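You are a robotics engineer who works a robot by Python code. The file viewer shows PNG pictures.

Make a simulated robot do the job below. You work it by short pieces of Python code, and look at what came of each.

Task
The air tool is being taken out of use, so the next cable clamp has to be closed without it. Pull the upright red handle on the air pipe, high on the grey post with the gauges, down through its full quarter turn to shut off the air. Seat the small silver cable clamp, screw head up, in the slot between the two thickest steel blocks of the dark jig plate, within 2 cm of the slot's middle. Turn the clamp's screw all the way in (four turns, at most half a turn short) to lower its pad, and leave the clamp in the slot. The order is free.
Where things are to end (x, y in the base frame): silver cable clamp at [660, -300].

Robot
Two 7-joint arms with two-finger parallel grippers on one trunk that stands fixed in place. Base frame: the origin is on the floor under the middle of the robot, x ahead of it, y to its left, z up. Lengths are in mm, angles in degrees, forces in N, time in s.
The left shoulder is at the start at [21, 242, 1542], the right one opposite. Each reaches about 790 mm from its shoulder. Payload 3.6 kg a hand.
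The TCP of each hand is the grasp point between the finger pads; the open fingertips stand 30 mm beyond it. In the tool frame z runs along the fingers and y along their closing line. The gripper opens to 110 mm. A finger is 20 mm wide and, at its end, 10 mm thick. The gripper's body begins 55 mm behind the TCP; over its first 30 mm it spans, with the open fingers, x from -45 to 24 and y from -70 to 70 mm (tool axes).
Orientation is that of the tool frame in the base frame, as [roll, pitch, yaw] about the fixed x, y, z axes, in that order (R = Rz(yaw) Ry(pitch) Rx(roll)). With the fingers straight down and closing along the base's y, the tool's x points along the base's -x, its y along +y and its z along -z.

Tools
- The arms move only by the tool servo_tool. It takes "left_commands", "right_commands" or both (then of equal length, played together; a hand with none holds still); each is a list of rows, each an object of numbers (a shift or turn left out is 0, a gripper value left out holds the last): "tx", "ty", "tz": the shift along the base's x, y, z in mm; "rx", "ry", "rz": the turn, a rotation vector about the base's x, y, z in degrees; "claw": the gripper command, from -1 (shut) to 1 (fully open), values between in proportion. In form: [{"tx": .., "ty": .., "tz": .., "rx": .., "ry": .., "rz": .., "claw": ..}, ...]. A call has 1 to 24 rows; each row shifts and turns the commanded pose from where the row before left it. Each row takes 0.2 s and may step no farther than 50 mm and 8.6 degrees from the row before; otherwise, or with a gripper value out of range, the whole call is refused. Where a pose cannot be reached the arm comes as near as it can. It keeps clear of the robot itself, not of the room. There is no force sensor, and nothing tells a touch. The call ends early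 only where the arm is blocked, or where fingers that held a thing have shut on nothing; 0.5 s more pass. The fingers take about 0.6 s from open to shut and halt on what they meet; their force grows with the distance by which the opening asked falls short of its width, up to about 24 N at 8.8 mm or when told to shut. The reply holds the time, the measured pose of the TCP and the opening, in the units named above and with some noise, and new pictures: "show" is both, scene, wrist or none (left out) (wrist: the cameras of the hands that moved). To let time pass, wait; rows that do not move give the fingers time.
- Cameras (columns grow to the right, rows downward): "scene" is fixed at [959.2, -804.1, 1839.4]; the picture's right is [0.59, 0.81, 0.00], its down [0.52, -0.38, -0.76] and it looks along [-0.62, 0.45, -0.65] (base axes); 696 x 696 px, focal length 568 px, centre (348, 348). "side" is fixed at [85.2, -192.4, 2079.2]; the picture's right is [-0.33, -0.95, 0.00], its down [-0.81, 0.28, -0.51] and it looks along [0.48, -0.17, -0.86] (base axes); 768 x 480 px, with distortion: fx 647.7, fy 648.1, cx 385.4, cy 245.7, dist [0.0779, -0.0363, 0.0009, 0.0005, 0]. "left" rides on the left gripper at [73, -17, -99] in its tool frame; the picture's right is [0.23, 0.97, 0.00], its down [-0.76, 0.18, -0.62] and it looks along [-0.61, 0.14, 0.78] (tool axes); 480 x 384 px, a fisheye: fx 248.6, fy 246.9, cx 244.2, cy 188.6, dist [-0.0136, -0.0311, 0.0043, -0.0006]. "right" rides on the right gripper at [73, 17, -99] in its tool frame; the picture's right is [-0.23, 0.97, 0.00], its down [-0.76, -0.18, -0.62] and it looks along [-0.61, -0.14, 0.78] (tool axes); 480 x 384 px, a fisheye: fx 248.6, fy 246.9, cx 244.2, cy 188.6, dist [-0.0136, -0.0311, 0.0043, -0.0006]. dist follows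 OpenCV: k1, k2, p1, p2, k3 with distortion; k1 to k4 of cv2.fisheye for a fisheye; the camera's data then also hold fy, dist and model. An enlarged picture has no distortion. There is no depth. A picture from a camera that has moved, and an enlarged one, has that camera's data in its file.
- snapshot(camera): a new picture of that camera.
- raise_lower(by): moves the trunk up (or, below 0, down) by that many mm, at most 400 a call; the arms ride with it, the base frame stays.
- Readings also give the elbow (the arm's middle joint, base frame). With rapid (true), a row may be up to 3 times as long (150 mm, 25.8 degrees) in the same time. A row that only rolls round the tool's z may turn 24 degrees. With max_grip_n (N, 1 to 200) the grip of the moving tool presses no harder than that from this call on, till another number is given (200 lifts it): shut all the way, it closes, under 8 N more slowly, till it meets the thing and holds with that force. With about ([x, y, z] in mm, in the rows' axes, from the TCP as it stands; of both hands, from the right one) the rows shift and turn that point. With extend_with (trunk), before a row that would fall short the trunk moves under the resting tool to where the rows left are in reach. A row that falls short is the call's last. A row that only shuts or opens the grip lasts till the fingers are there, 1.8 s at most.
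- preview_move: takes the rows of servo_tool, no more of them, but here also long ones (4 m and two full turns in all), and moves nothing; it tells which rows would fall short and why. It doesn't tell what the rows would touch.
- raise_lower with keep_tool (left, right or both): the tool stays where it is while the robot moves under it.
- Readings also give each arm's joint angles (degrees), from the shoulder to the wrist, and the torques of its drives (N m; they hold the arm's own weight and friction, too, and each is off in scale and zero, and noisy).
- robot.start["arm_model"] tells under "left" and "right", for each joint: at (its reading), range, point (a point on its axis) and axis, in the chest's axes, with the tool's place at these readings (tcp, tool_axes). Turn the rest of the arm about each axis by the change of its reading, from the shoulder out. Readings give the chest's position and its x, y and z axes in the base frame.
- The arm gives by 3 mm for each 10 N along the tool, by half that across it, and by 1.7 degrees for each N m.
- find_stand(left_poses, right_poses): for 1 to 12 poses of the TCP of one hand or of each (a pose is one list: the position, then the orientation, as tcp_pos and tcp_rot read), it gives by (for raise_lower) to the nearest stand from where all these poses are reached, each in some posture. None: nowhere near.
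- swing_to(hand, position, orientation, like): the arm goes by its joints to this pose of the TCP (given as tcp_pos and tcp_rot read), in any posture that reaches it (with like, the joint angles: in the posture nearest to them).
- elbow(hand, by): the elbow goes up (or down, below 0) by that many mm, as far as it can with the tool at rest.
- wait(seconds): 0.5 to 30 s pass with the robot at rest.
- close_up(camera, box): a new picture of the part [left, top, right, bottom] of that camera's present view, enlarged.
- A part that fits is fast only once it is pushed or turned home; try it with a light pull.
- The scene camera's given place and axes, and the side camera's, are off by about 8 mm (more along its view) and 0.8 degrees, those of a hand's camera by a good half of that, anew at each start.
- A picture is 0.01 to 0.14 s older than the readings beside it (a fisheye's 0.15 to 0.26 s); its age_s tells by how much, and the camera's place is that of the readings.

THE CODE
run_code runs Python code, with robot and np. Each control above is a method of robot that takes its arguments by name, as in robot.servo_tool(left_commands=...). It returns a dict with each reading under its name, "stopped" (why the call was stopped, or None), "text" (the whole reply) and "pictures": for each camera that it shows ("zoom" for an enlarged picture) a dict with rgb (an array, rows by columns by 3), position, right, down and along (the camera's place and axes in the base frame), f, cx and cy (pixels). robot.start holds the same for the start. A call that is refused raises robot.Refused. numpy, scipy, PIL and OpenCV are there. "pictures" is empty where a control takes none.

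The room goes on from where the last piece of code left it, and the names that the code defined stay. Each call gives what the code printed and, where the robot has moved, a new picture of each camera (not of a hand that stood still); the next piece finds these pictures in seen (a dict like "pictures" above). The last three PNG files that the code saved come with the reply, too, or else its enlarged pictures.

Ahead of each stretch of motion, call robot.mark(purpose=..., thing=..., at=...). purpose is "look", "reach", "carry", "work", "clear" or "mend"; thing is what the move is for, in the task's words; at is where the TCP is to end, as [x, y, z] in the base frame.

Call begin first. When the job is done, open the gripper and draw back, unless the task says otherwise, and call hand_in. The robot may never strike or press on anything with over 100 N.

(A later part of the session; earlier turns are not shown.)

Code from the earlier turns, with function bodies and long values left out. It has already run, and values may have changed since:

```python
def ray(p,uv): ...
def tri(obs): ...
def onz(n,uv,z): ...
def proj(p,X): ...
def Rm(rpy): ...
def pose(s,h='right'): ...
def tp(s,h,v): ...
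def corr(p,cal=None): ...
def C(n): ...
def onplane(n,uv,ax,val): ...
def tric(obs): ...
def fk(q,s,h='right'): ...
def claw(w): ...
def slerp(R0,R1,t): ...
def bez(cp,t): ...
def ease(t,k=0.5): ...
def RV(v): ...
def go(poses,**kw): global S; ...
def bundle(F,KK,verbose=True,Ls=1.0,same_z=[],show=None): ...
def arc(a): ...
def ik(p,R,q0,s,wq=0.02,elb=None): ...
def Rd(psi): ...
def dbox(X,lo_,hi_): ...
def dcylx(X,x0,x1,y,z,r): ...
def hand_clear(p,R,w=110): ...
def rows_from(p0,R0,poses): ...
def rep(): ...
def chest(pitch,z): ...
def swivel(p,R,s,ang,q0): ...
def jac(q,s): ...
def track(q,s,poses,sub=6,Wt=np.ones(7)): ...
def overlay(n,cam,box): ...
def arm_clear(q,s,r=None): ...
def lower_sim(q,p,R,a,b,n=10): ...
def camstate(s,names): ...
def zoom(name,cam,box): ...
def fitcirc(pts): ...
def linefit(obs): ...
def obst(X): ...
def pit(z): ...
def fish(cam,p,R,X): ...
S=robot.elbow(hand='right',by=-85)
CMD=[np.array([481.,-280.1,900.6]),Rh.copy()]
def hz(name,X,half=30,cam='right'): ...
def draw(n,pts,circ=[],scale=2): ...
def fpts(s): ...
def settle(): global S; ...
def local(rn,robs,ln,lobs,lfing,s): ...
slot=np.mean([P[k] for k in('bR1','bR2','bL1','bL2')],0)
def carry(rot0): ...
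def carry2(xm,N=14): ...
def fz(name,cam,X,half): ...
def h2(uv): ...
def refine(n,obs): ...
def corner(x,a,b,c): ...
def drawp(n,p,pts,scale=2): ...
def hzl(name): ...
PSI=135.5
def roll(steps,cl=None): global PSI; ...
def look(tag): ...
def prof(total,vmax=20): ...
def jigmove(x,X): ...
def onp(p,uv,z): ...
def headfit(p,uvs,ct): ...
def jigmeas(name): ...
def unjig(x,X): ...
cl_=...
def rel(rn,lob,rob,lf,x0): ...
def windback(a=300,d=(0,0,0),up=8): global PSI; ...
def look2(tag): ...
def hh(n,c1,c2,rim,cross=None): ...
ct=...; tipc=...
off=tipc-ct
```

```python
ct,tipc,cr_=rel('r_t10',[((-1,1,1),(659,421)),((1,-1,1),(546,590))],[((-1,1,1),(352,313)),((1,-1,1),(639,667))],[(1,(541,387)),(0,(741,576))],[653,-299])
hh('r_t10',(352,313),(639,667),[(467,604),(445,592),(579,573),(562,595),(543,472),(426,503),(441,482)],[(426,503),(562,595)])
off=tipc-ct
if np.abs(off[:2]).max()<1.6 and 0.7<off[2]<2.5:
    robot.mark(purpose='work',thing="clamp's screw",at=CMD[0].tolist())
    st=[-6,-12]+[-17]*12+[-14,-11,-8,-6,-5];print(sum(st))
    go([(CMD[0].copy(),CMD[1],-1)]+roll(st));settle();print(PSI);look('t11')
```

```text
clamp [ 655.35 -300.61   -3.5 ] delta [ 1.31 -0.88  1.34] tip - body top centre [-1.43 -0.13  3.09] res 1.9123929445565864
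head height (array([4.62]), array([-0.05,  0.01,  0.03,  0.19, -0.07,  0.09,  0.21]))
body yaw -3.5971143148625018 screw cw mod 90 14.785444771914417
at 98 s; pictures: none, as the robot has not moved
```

```python
p_=CMD[0]+[1.1,0.1,-1.6];R_=CMD[1]
robot.mark(purpose='reach',thing="clamp's screw",at=p_.tolist())
go([(p_,R_,claw(17)),(p_,R_),(p_,R_,-1)]);settle();look2('t11')
```

```text
stopped None t 99.0 pos [ 653.5 -299.5  814.5] err [-1.86 -0.67 -0.5 ] [-0.16  0.25  0.4 ] w 9.5
 q [-39.9, 137.0, 62.3, 82.6, -101.6, 99.7, -119.6] tau [13.3, 2.57, 6.26, -2.03, 0.16, -0.03, 0.13] elbow [401.4, -434.3, 1035.8]
settled t 99.5 pos [ 653.5 -299.5  814.5] err [-1.86 -0.67 -0.5 ] [-0.16  0.25  0.4 ] w 9.5 tau [13.19, 2.45, 6.6, -2.43, 0.2, -0.06, 0.07]
at 100 s; pictures: scene, right, side, l_t11_o.png, r_t11_o.png
```

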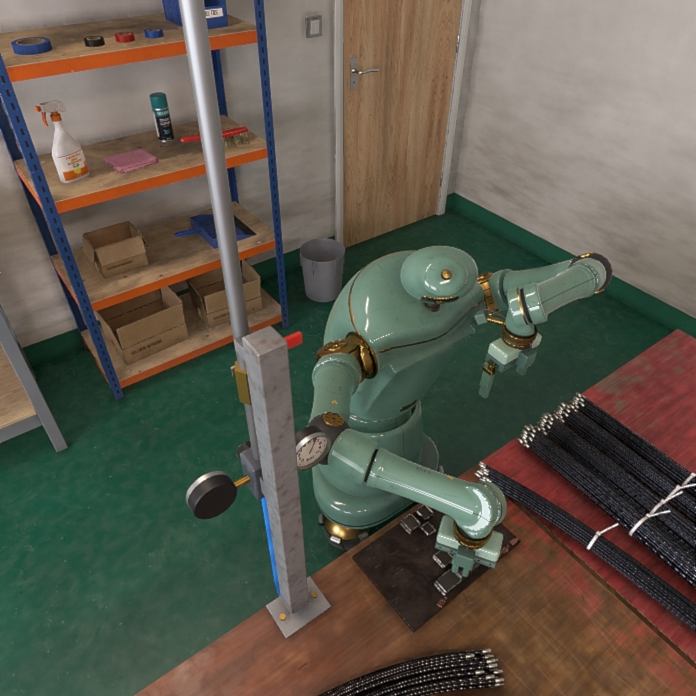

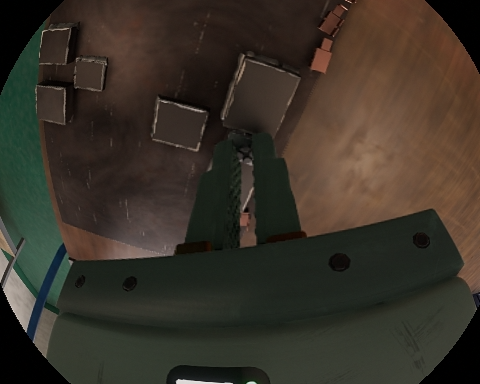

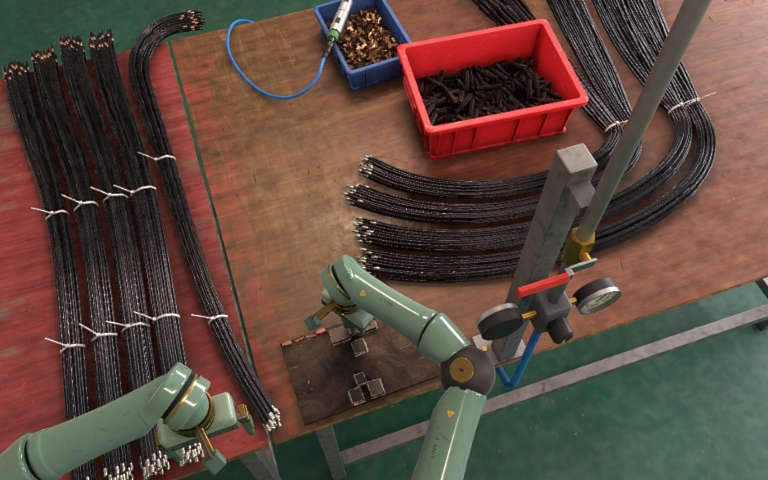

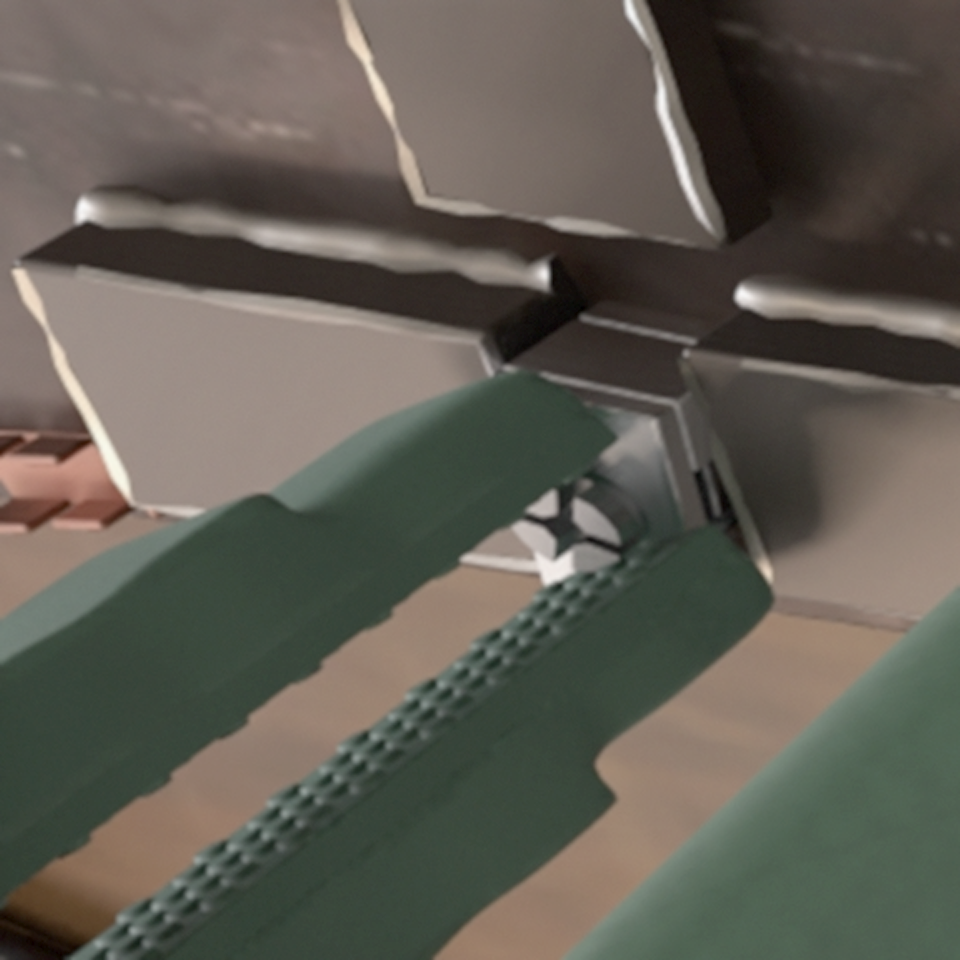

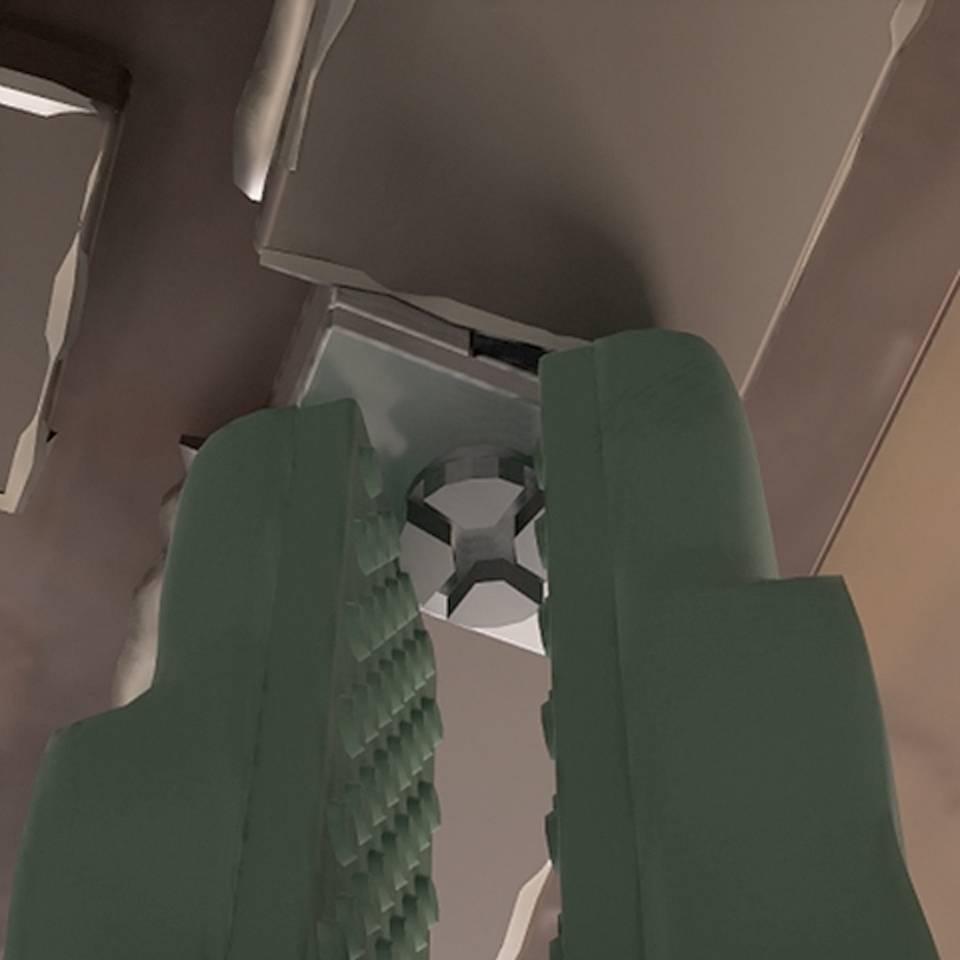

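```python
robot.mark(purpose='work',thing="clamp's screw",at=CMD[0].tolist())
st=[-6,-12]+[-17]*12+[-14,-11,-9,-7,-5];print(sum(st))
go(roll(st));settle();print(PSI);look2('t12')
```

```text
-268
stopped None t 103.7 pos [ 654.7 -299.3  814.9] err [-0.66 -0.47 -0.1 ] [-0.28  0.05  0.6 ] w 9.4
 q [-51.7, 134.1, 81.9, 82.7, -118.4, 112.8, 144.3] tau [13.22, 0.07, 7.02, -2.13, -0.3, -0.11, 0.13] elbow [404.3, -445.9, 991.6]
settled t 104.2 pos [ 654.8 -299.4  815. ] err [-0.56 -0.57  0.  ] [-0.14  0.03  0.6 ] w 9.0 tau [13.41, -0.13, 6.28, -1.96, -0.49, -0.16, 0.0]
-145.5
at 104 s; pictures: scene, right, side, l_t12_o.png, r_t12_o.png
```

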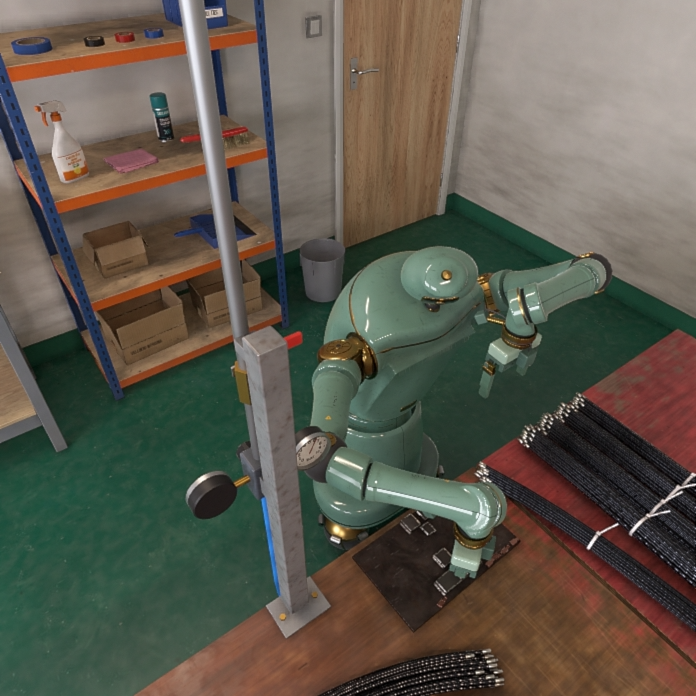

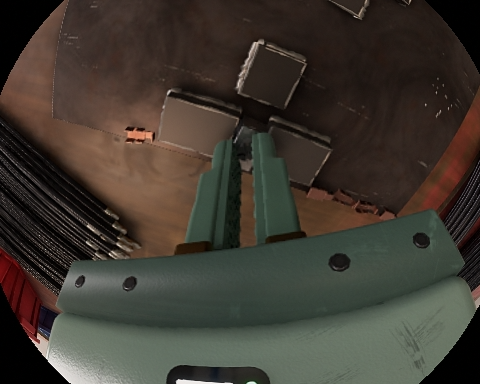

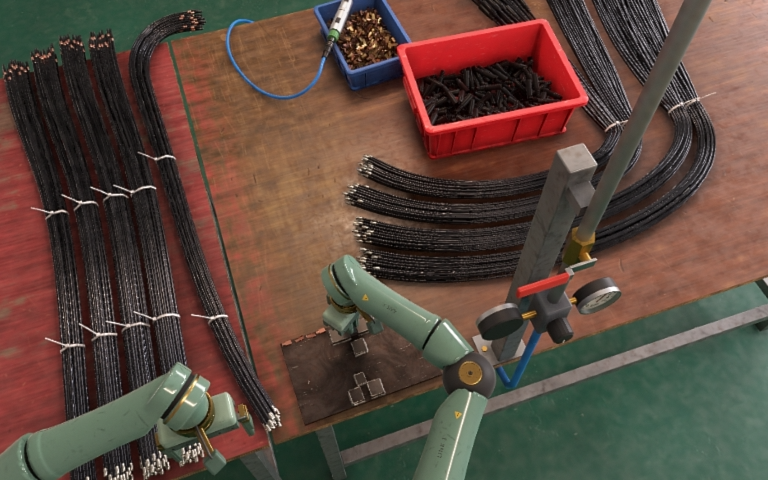

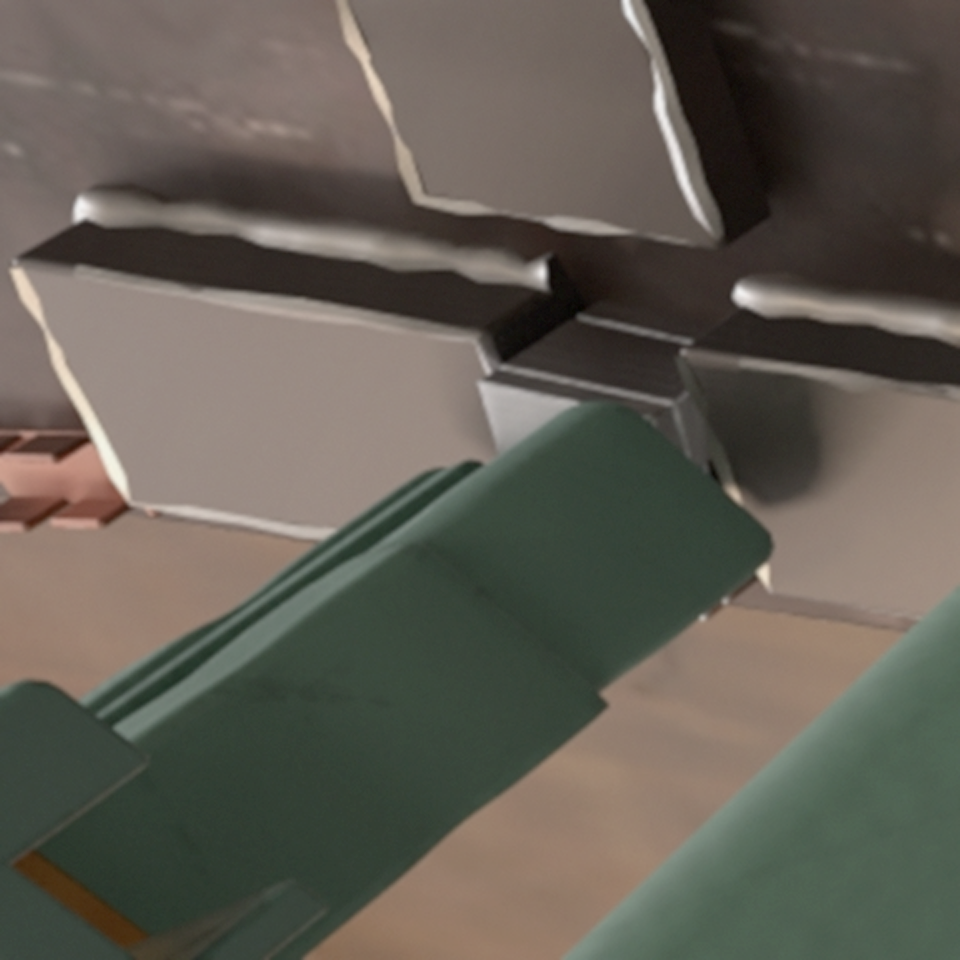

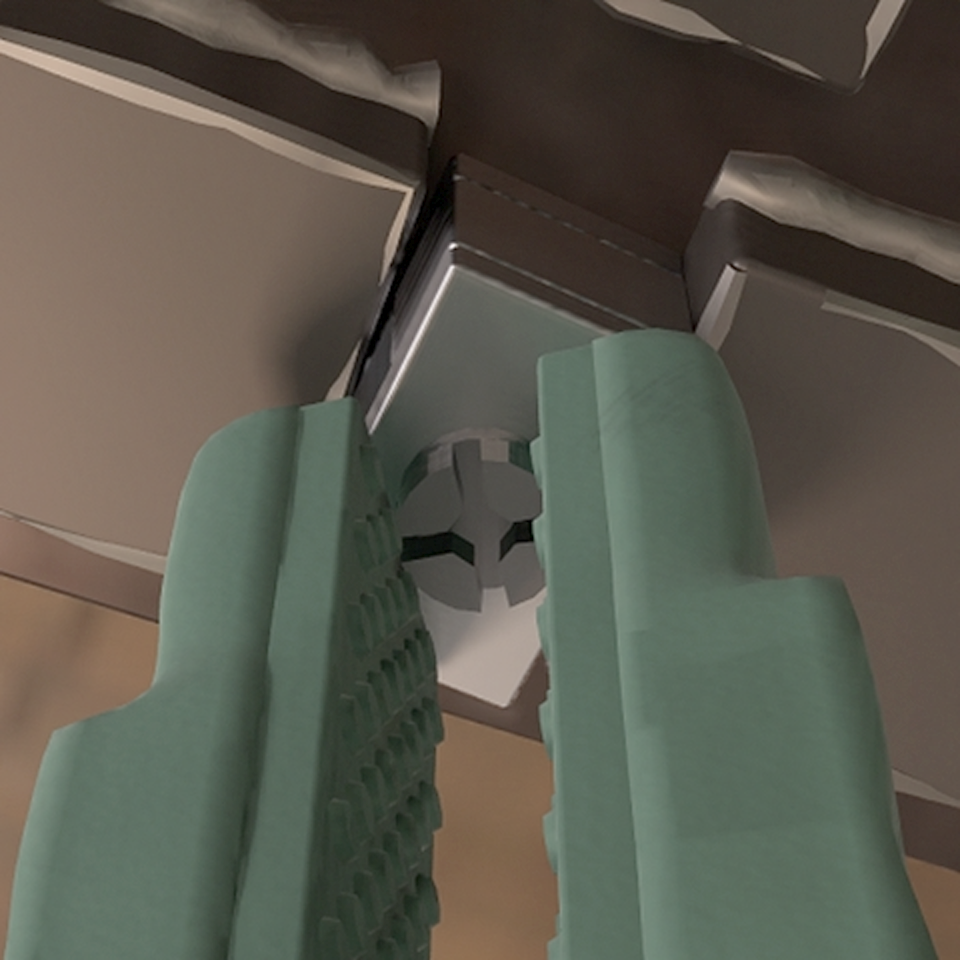

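```python
def hh2(n,c1,c2,rim,cross):
    p=C(n);a=onp(p,h2(c1),784.5);b=onp(p,h2(c2),784.5);h=headfit(p,rim,(a+b)/2);print('head height',h)
    yaw=np.degrees(np.arctan2(*(b-a)[1::-1]))-np.degrees(np.arctan2(15.3,25.3))
    u,v=[onp(p,h2(c),784.5+h[0][0]) for c in cross];print('body yaw',yaw,'screw cw mod 90',(yaw-np.degrees(np.arctan2(*(v-u)[1::-1])))%90)
hh2('r_t12',(454,262),(507,709),[(481,611),(511,607),(451,464),(480,460),(399,538),(440,600)],[(451,464),(481,611)])
go(roll([-4,-6,-6,-4]));settle();print(PSI);look2('t13')
```

```text
head height (array([4.21]), array([ 0.03,  0.05,  0.04, -0.02, -0.19, -0.06]))
body yaw -3.3540729392061444 screw cw mod 90 54.958607183115824
stopped None t 106.0 pos [ 654.2 -299.6  814.8] err [-1.16 -0.77 -0.2 ] [-0.19 -0.05  0.2 ] w 9.1
 q [-53.1, 133.8, 84.3, 83.1, -120.6, 114.6, 164.1] tau [13.13, -0.11, 7.1, -1.11, 0.04, 0.07, 0.16] elbow [406.2, -447.2, 982.1]
settled t 106.5 pos [ 654.5 -299.8  814.2] err [-0.86 -0.97 -0.8 ] [-0.19 -0.05  0.2 ] w 9.1 tau [13.3, 0.28, 6.39, -1.71, -0.11, 0.1, 0.08]
-165.5
at 106 s; pictures: scene, right, side, l_t13_o.png, r_t13_o.png
```

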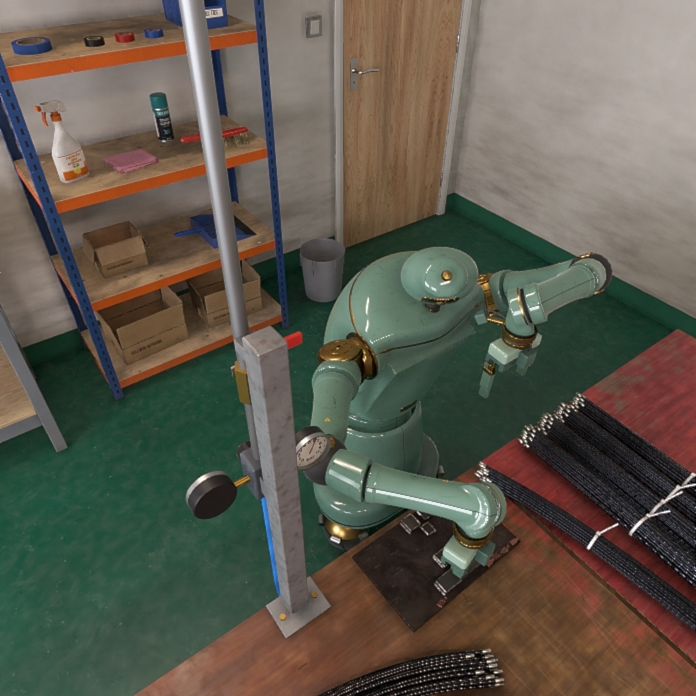

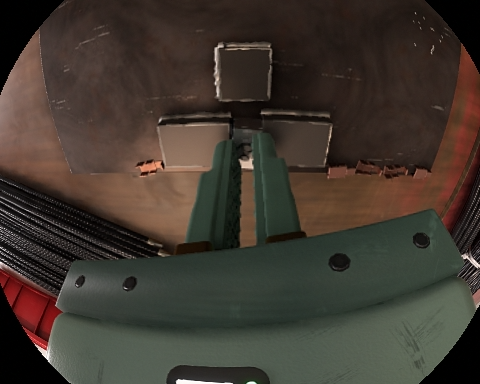

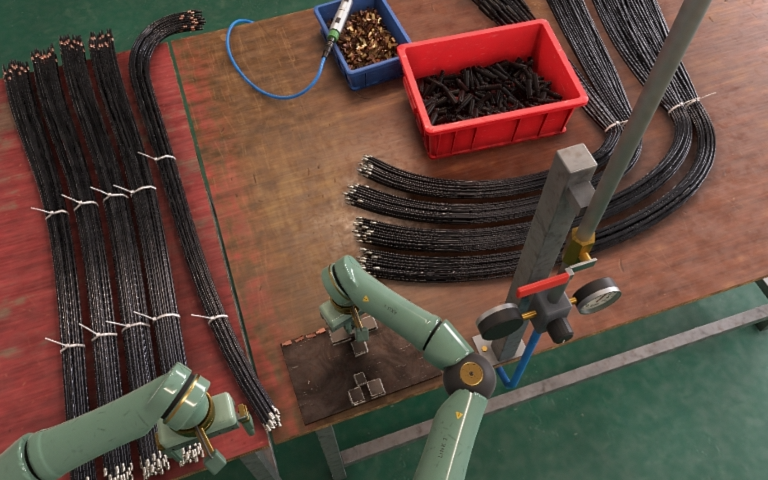

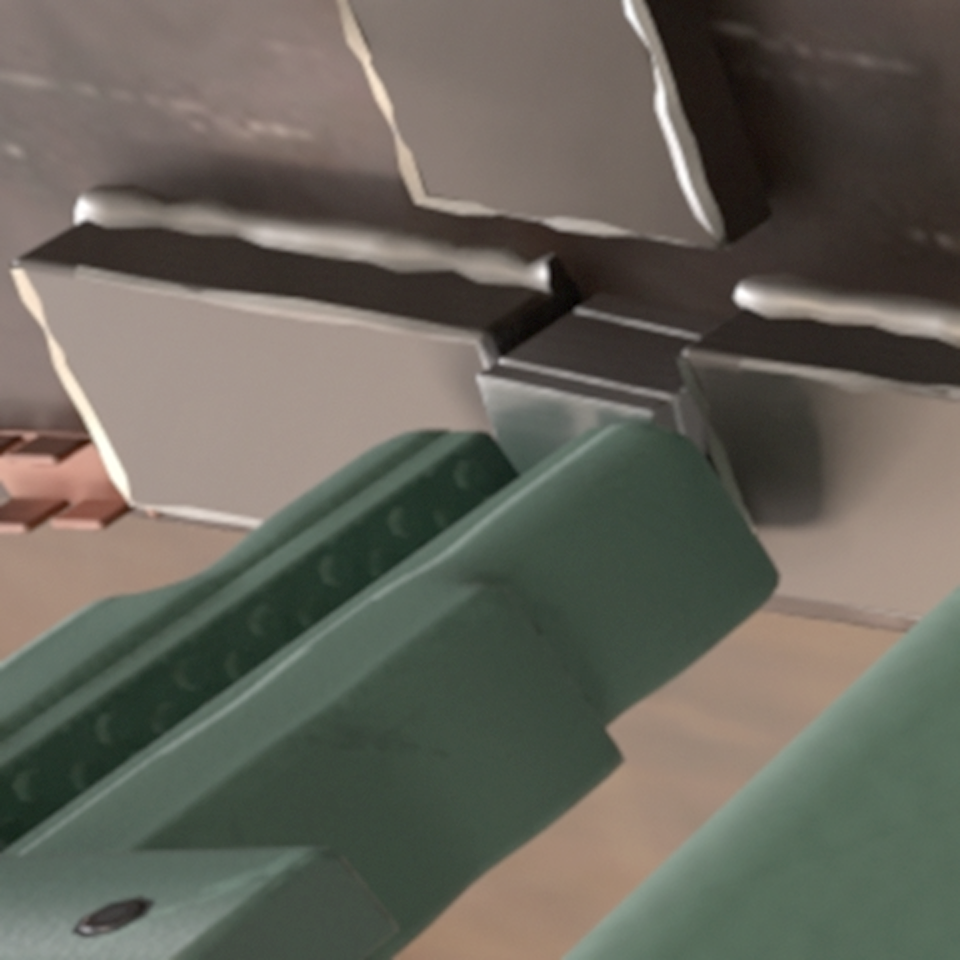

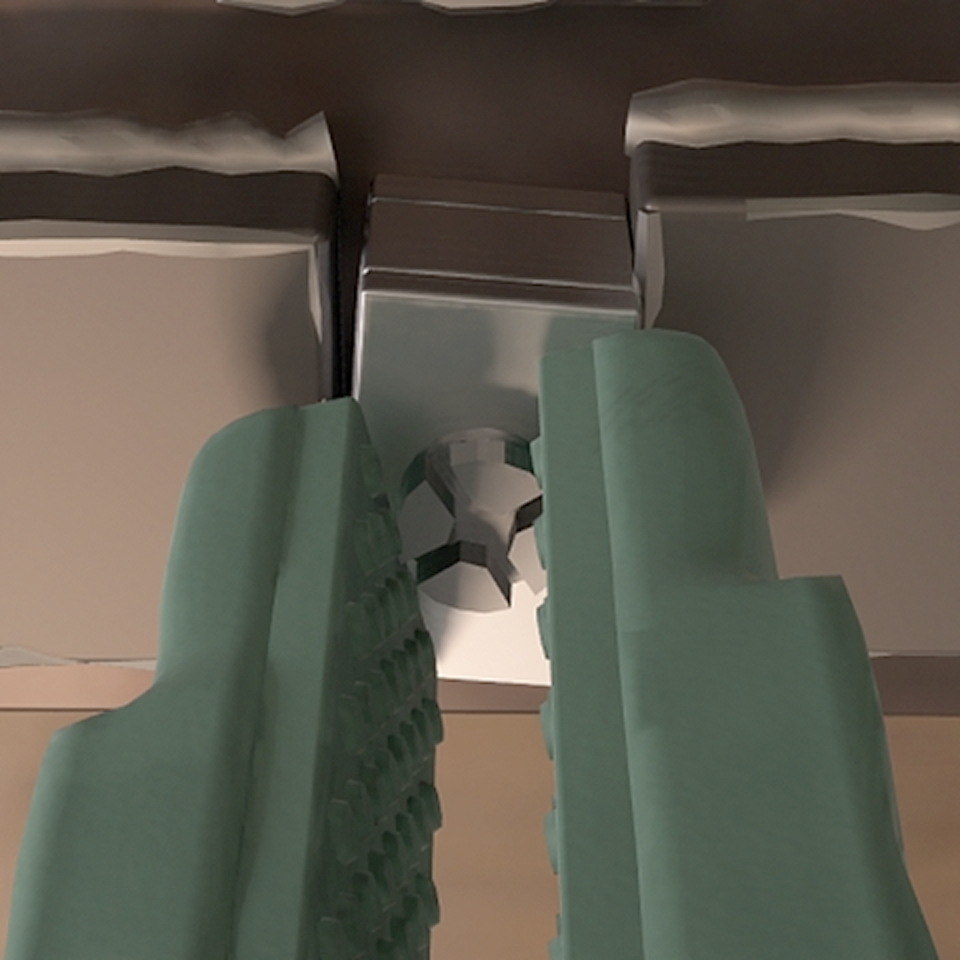

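```python
p_=CMD[0].copy();R_=CMD[1]
ps=[(p_,R_,claw(24)),(p_+[0,0,5],R_),(p_+[0,1,16],R_),(p_+[-1,11,36],R_,claw(70)),(p_+[-3,30,58],R_,1),(p_+[-5,52,76],R_,1),(p_+[-6,66,86],R_,1),(p_+[-6,70,89],R_,1)]
o=track(S['right_joint angles'],S,ps);cl=[arm_clear(q,S)['gauge'] for q in o];print(cl,o[-1])
assert min(cl)>15 and o[-1][1]<146 and max(q[6] for q in o)<171.5
robot.mark(purpose='clear',thing='silver cable clamp',at=ps[-1][0].tolist())
go(ps);settle()
hzl('l_end');drawp('l_end',cl_,[]);JM=jigmeas('sd_jend');zoom('sd_vend','side',[500,235,620,310]);fz('sc_end','scene',[654,-300,780],22);
```

```text
[43, 41, 37, 31, 27, 29, 32, 34] [ -43.61  143.79   85.11   79.21 -118.72  125.16  165.24]
stopped None t 108.8 pos [ 647.4 -230.5  903.5] err [-1.96 -1.67 -0.5 ] [-0.12  0.07  0.2 ] w 109.8
 q [-43.2, 143.6, 84.7, 79.5, -118.4, 125.1, 165.1] tau [13.0, 0.6, 6.61, -1.64, 0.06, -0.05, 0.07] elbow [422.3, -404.2, 1035.2]
settled t 109.3 pos [ 647.6 -227.6  904.4] err [-1.76  1.23  0.4 ] [-0.12  0.07  0.2 ] w 109.8 tau [13.63, 1.11, 6.52, -1.92, 0.03, 0.03, 0.09]
jig [-2.32  5.69  1.34] 4 [-0.18 -0.41  0.13 -0.13  0.08  0.16 -0.02  0.37]
at 109 s; pictures: scene, right, side, sd_jend.png, sd_vend.png, sc_end.png
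```

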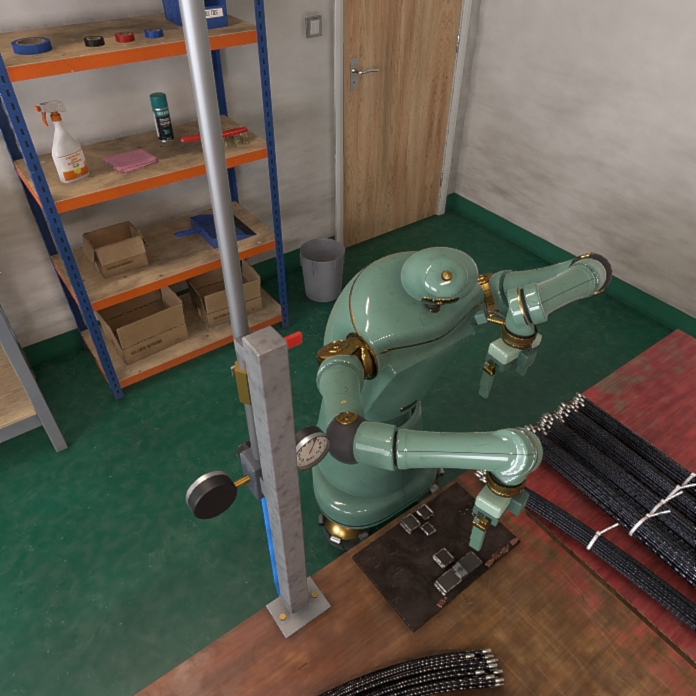

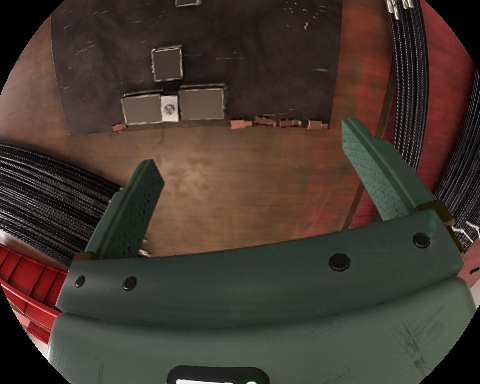

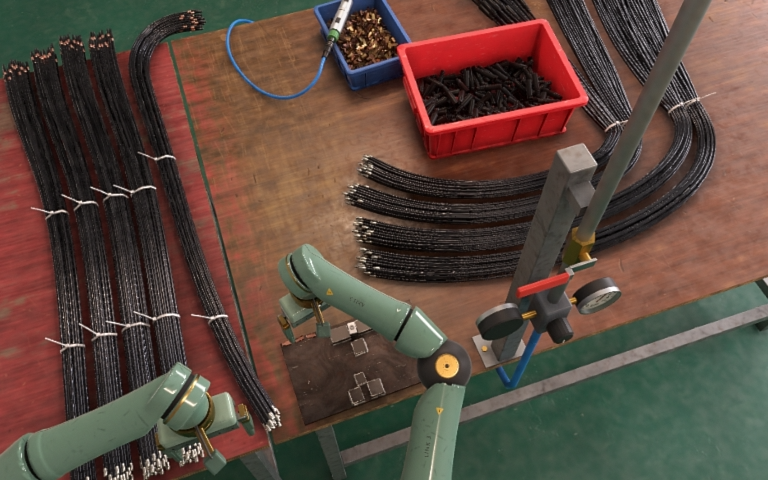

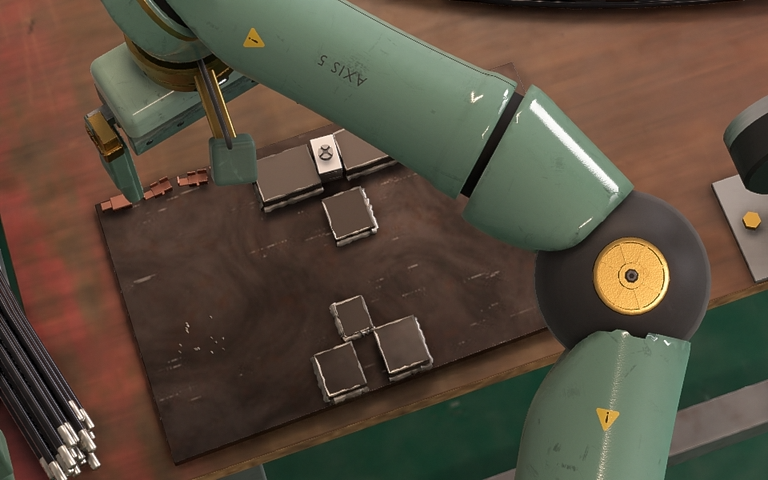

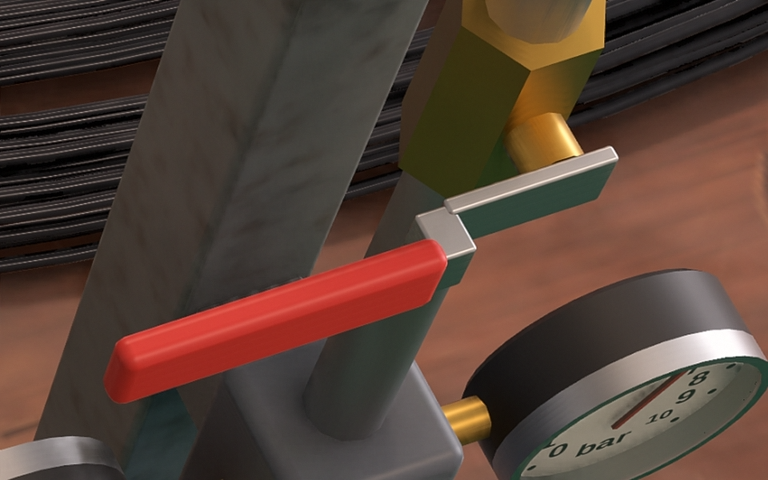

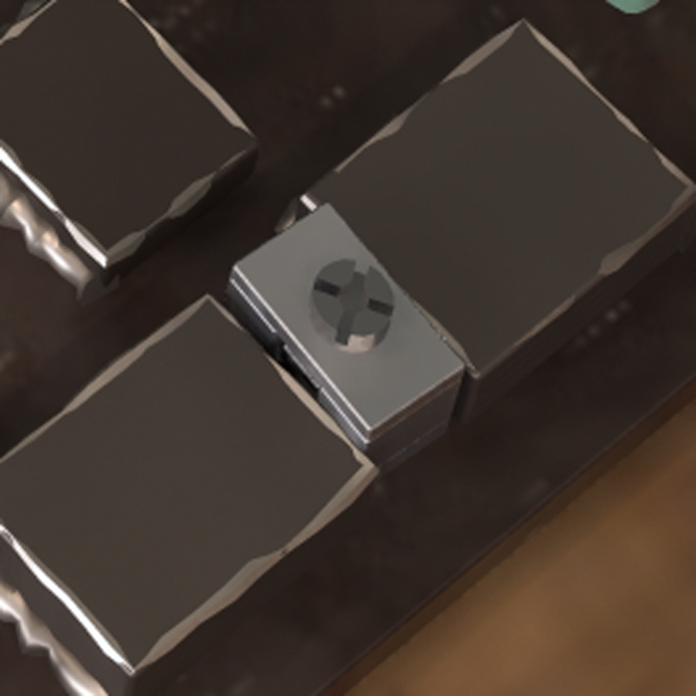

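```python
cs_=refine('sc_end',{'bR1':(208,293),'bR2':(377,468),'s1':(106,264),'bL4':(524,17)})
c=np.mean([onp(cs_,uv,784.5) for uv in[(232,268),(326,203),(465,364),(370,434)]],0);print(c,c-jigmove(JM,slot))
hz('r_end',c,22);drawp('l_end',cl_,[])
```

```text
sc_end [ 0.01 -0.05  0.03 -0.5   0.   -0.12] 1.2803445591061973
[ 653.12 -299.73  784.5 ] [ 0.52 -0.03  4.34]
at 109 s; pictures: r_end.png, l_end_o.png
```

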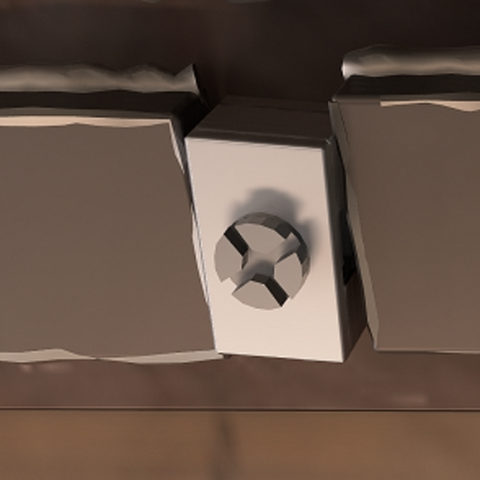

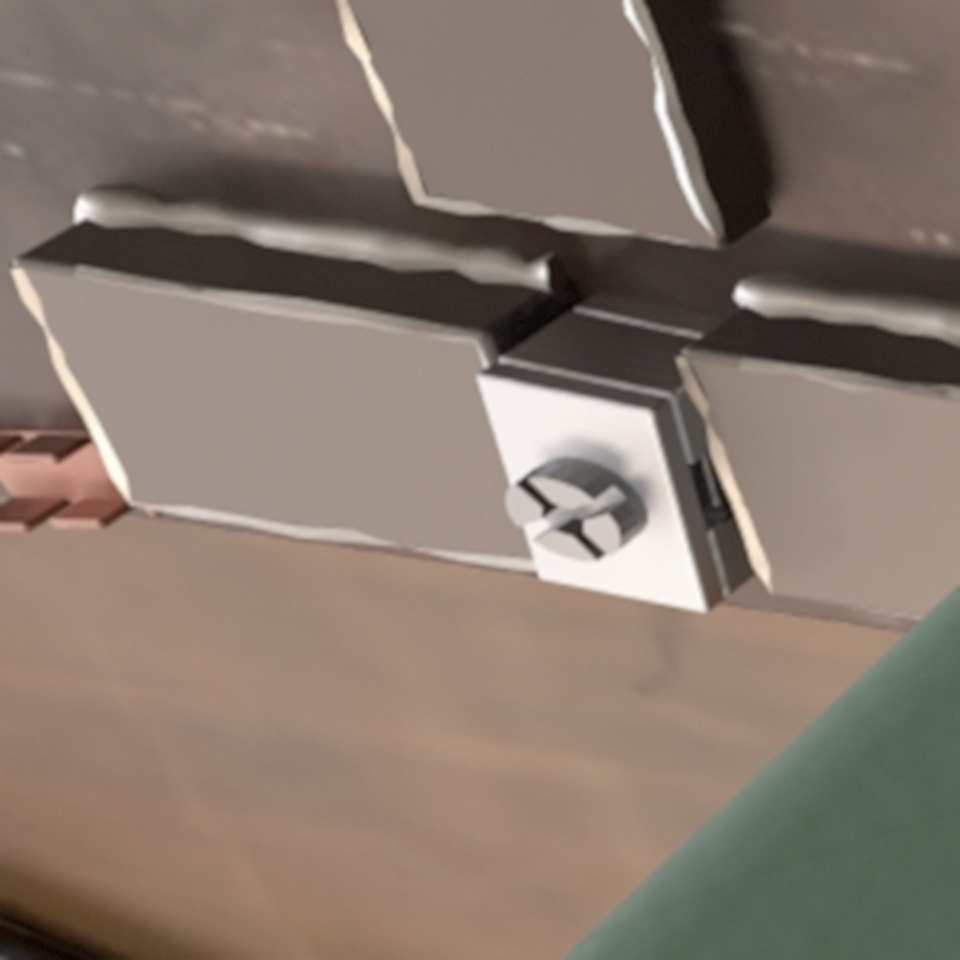

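Request:
hand_in()

```text
Handed in.
```

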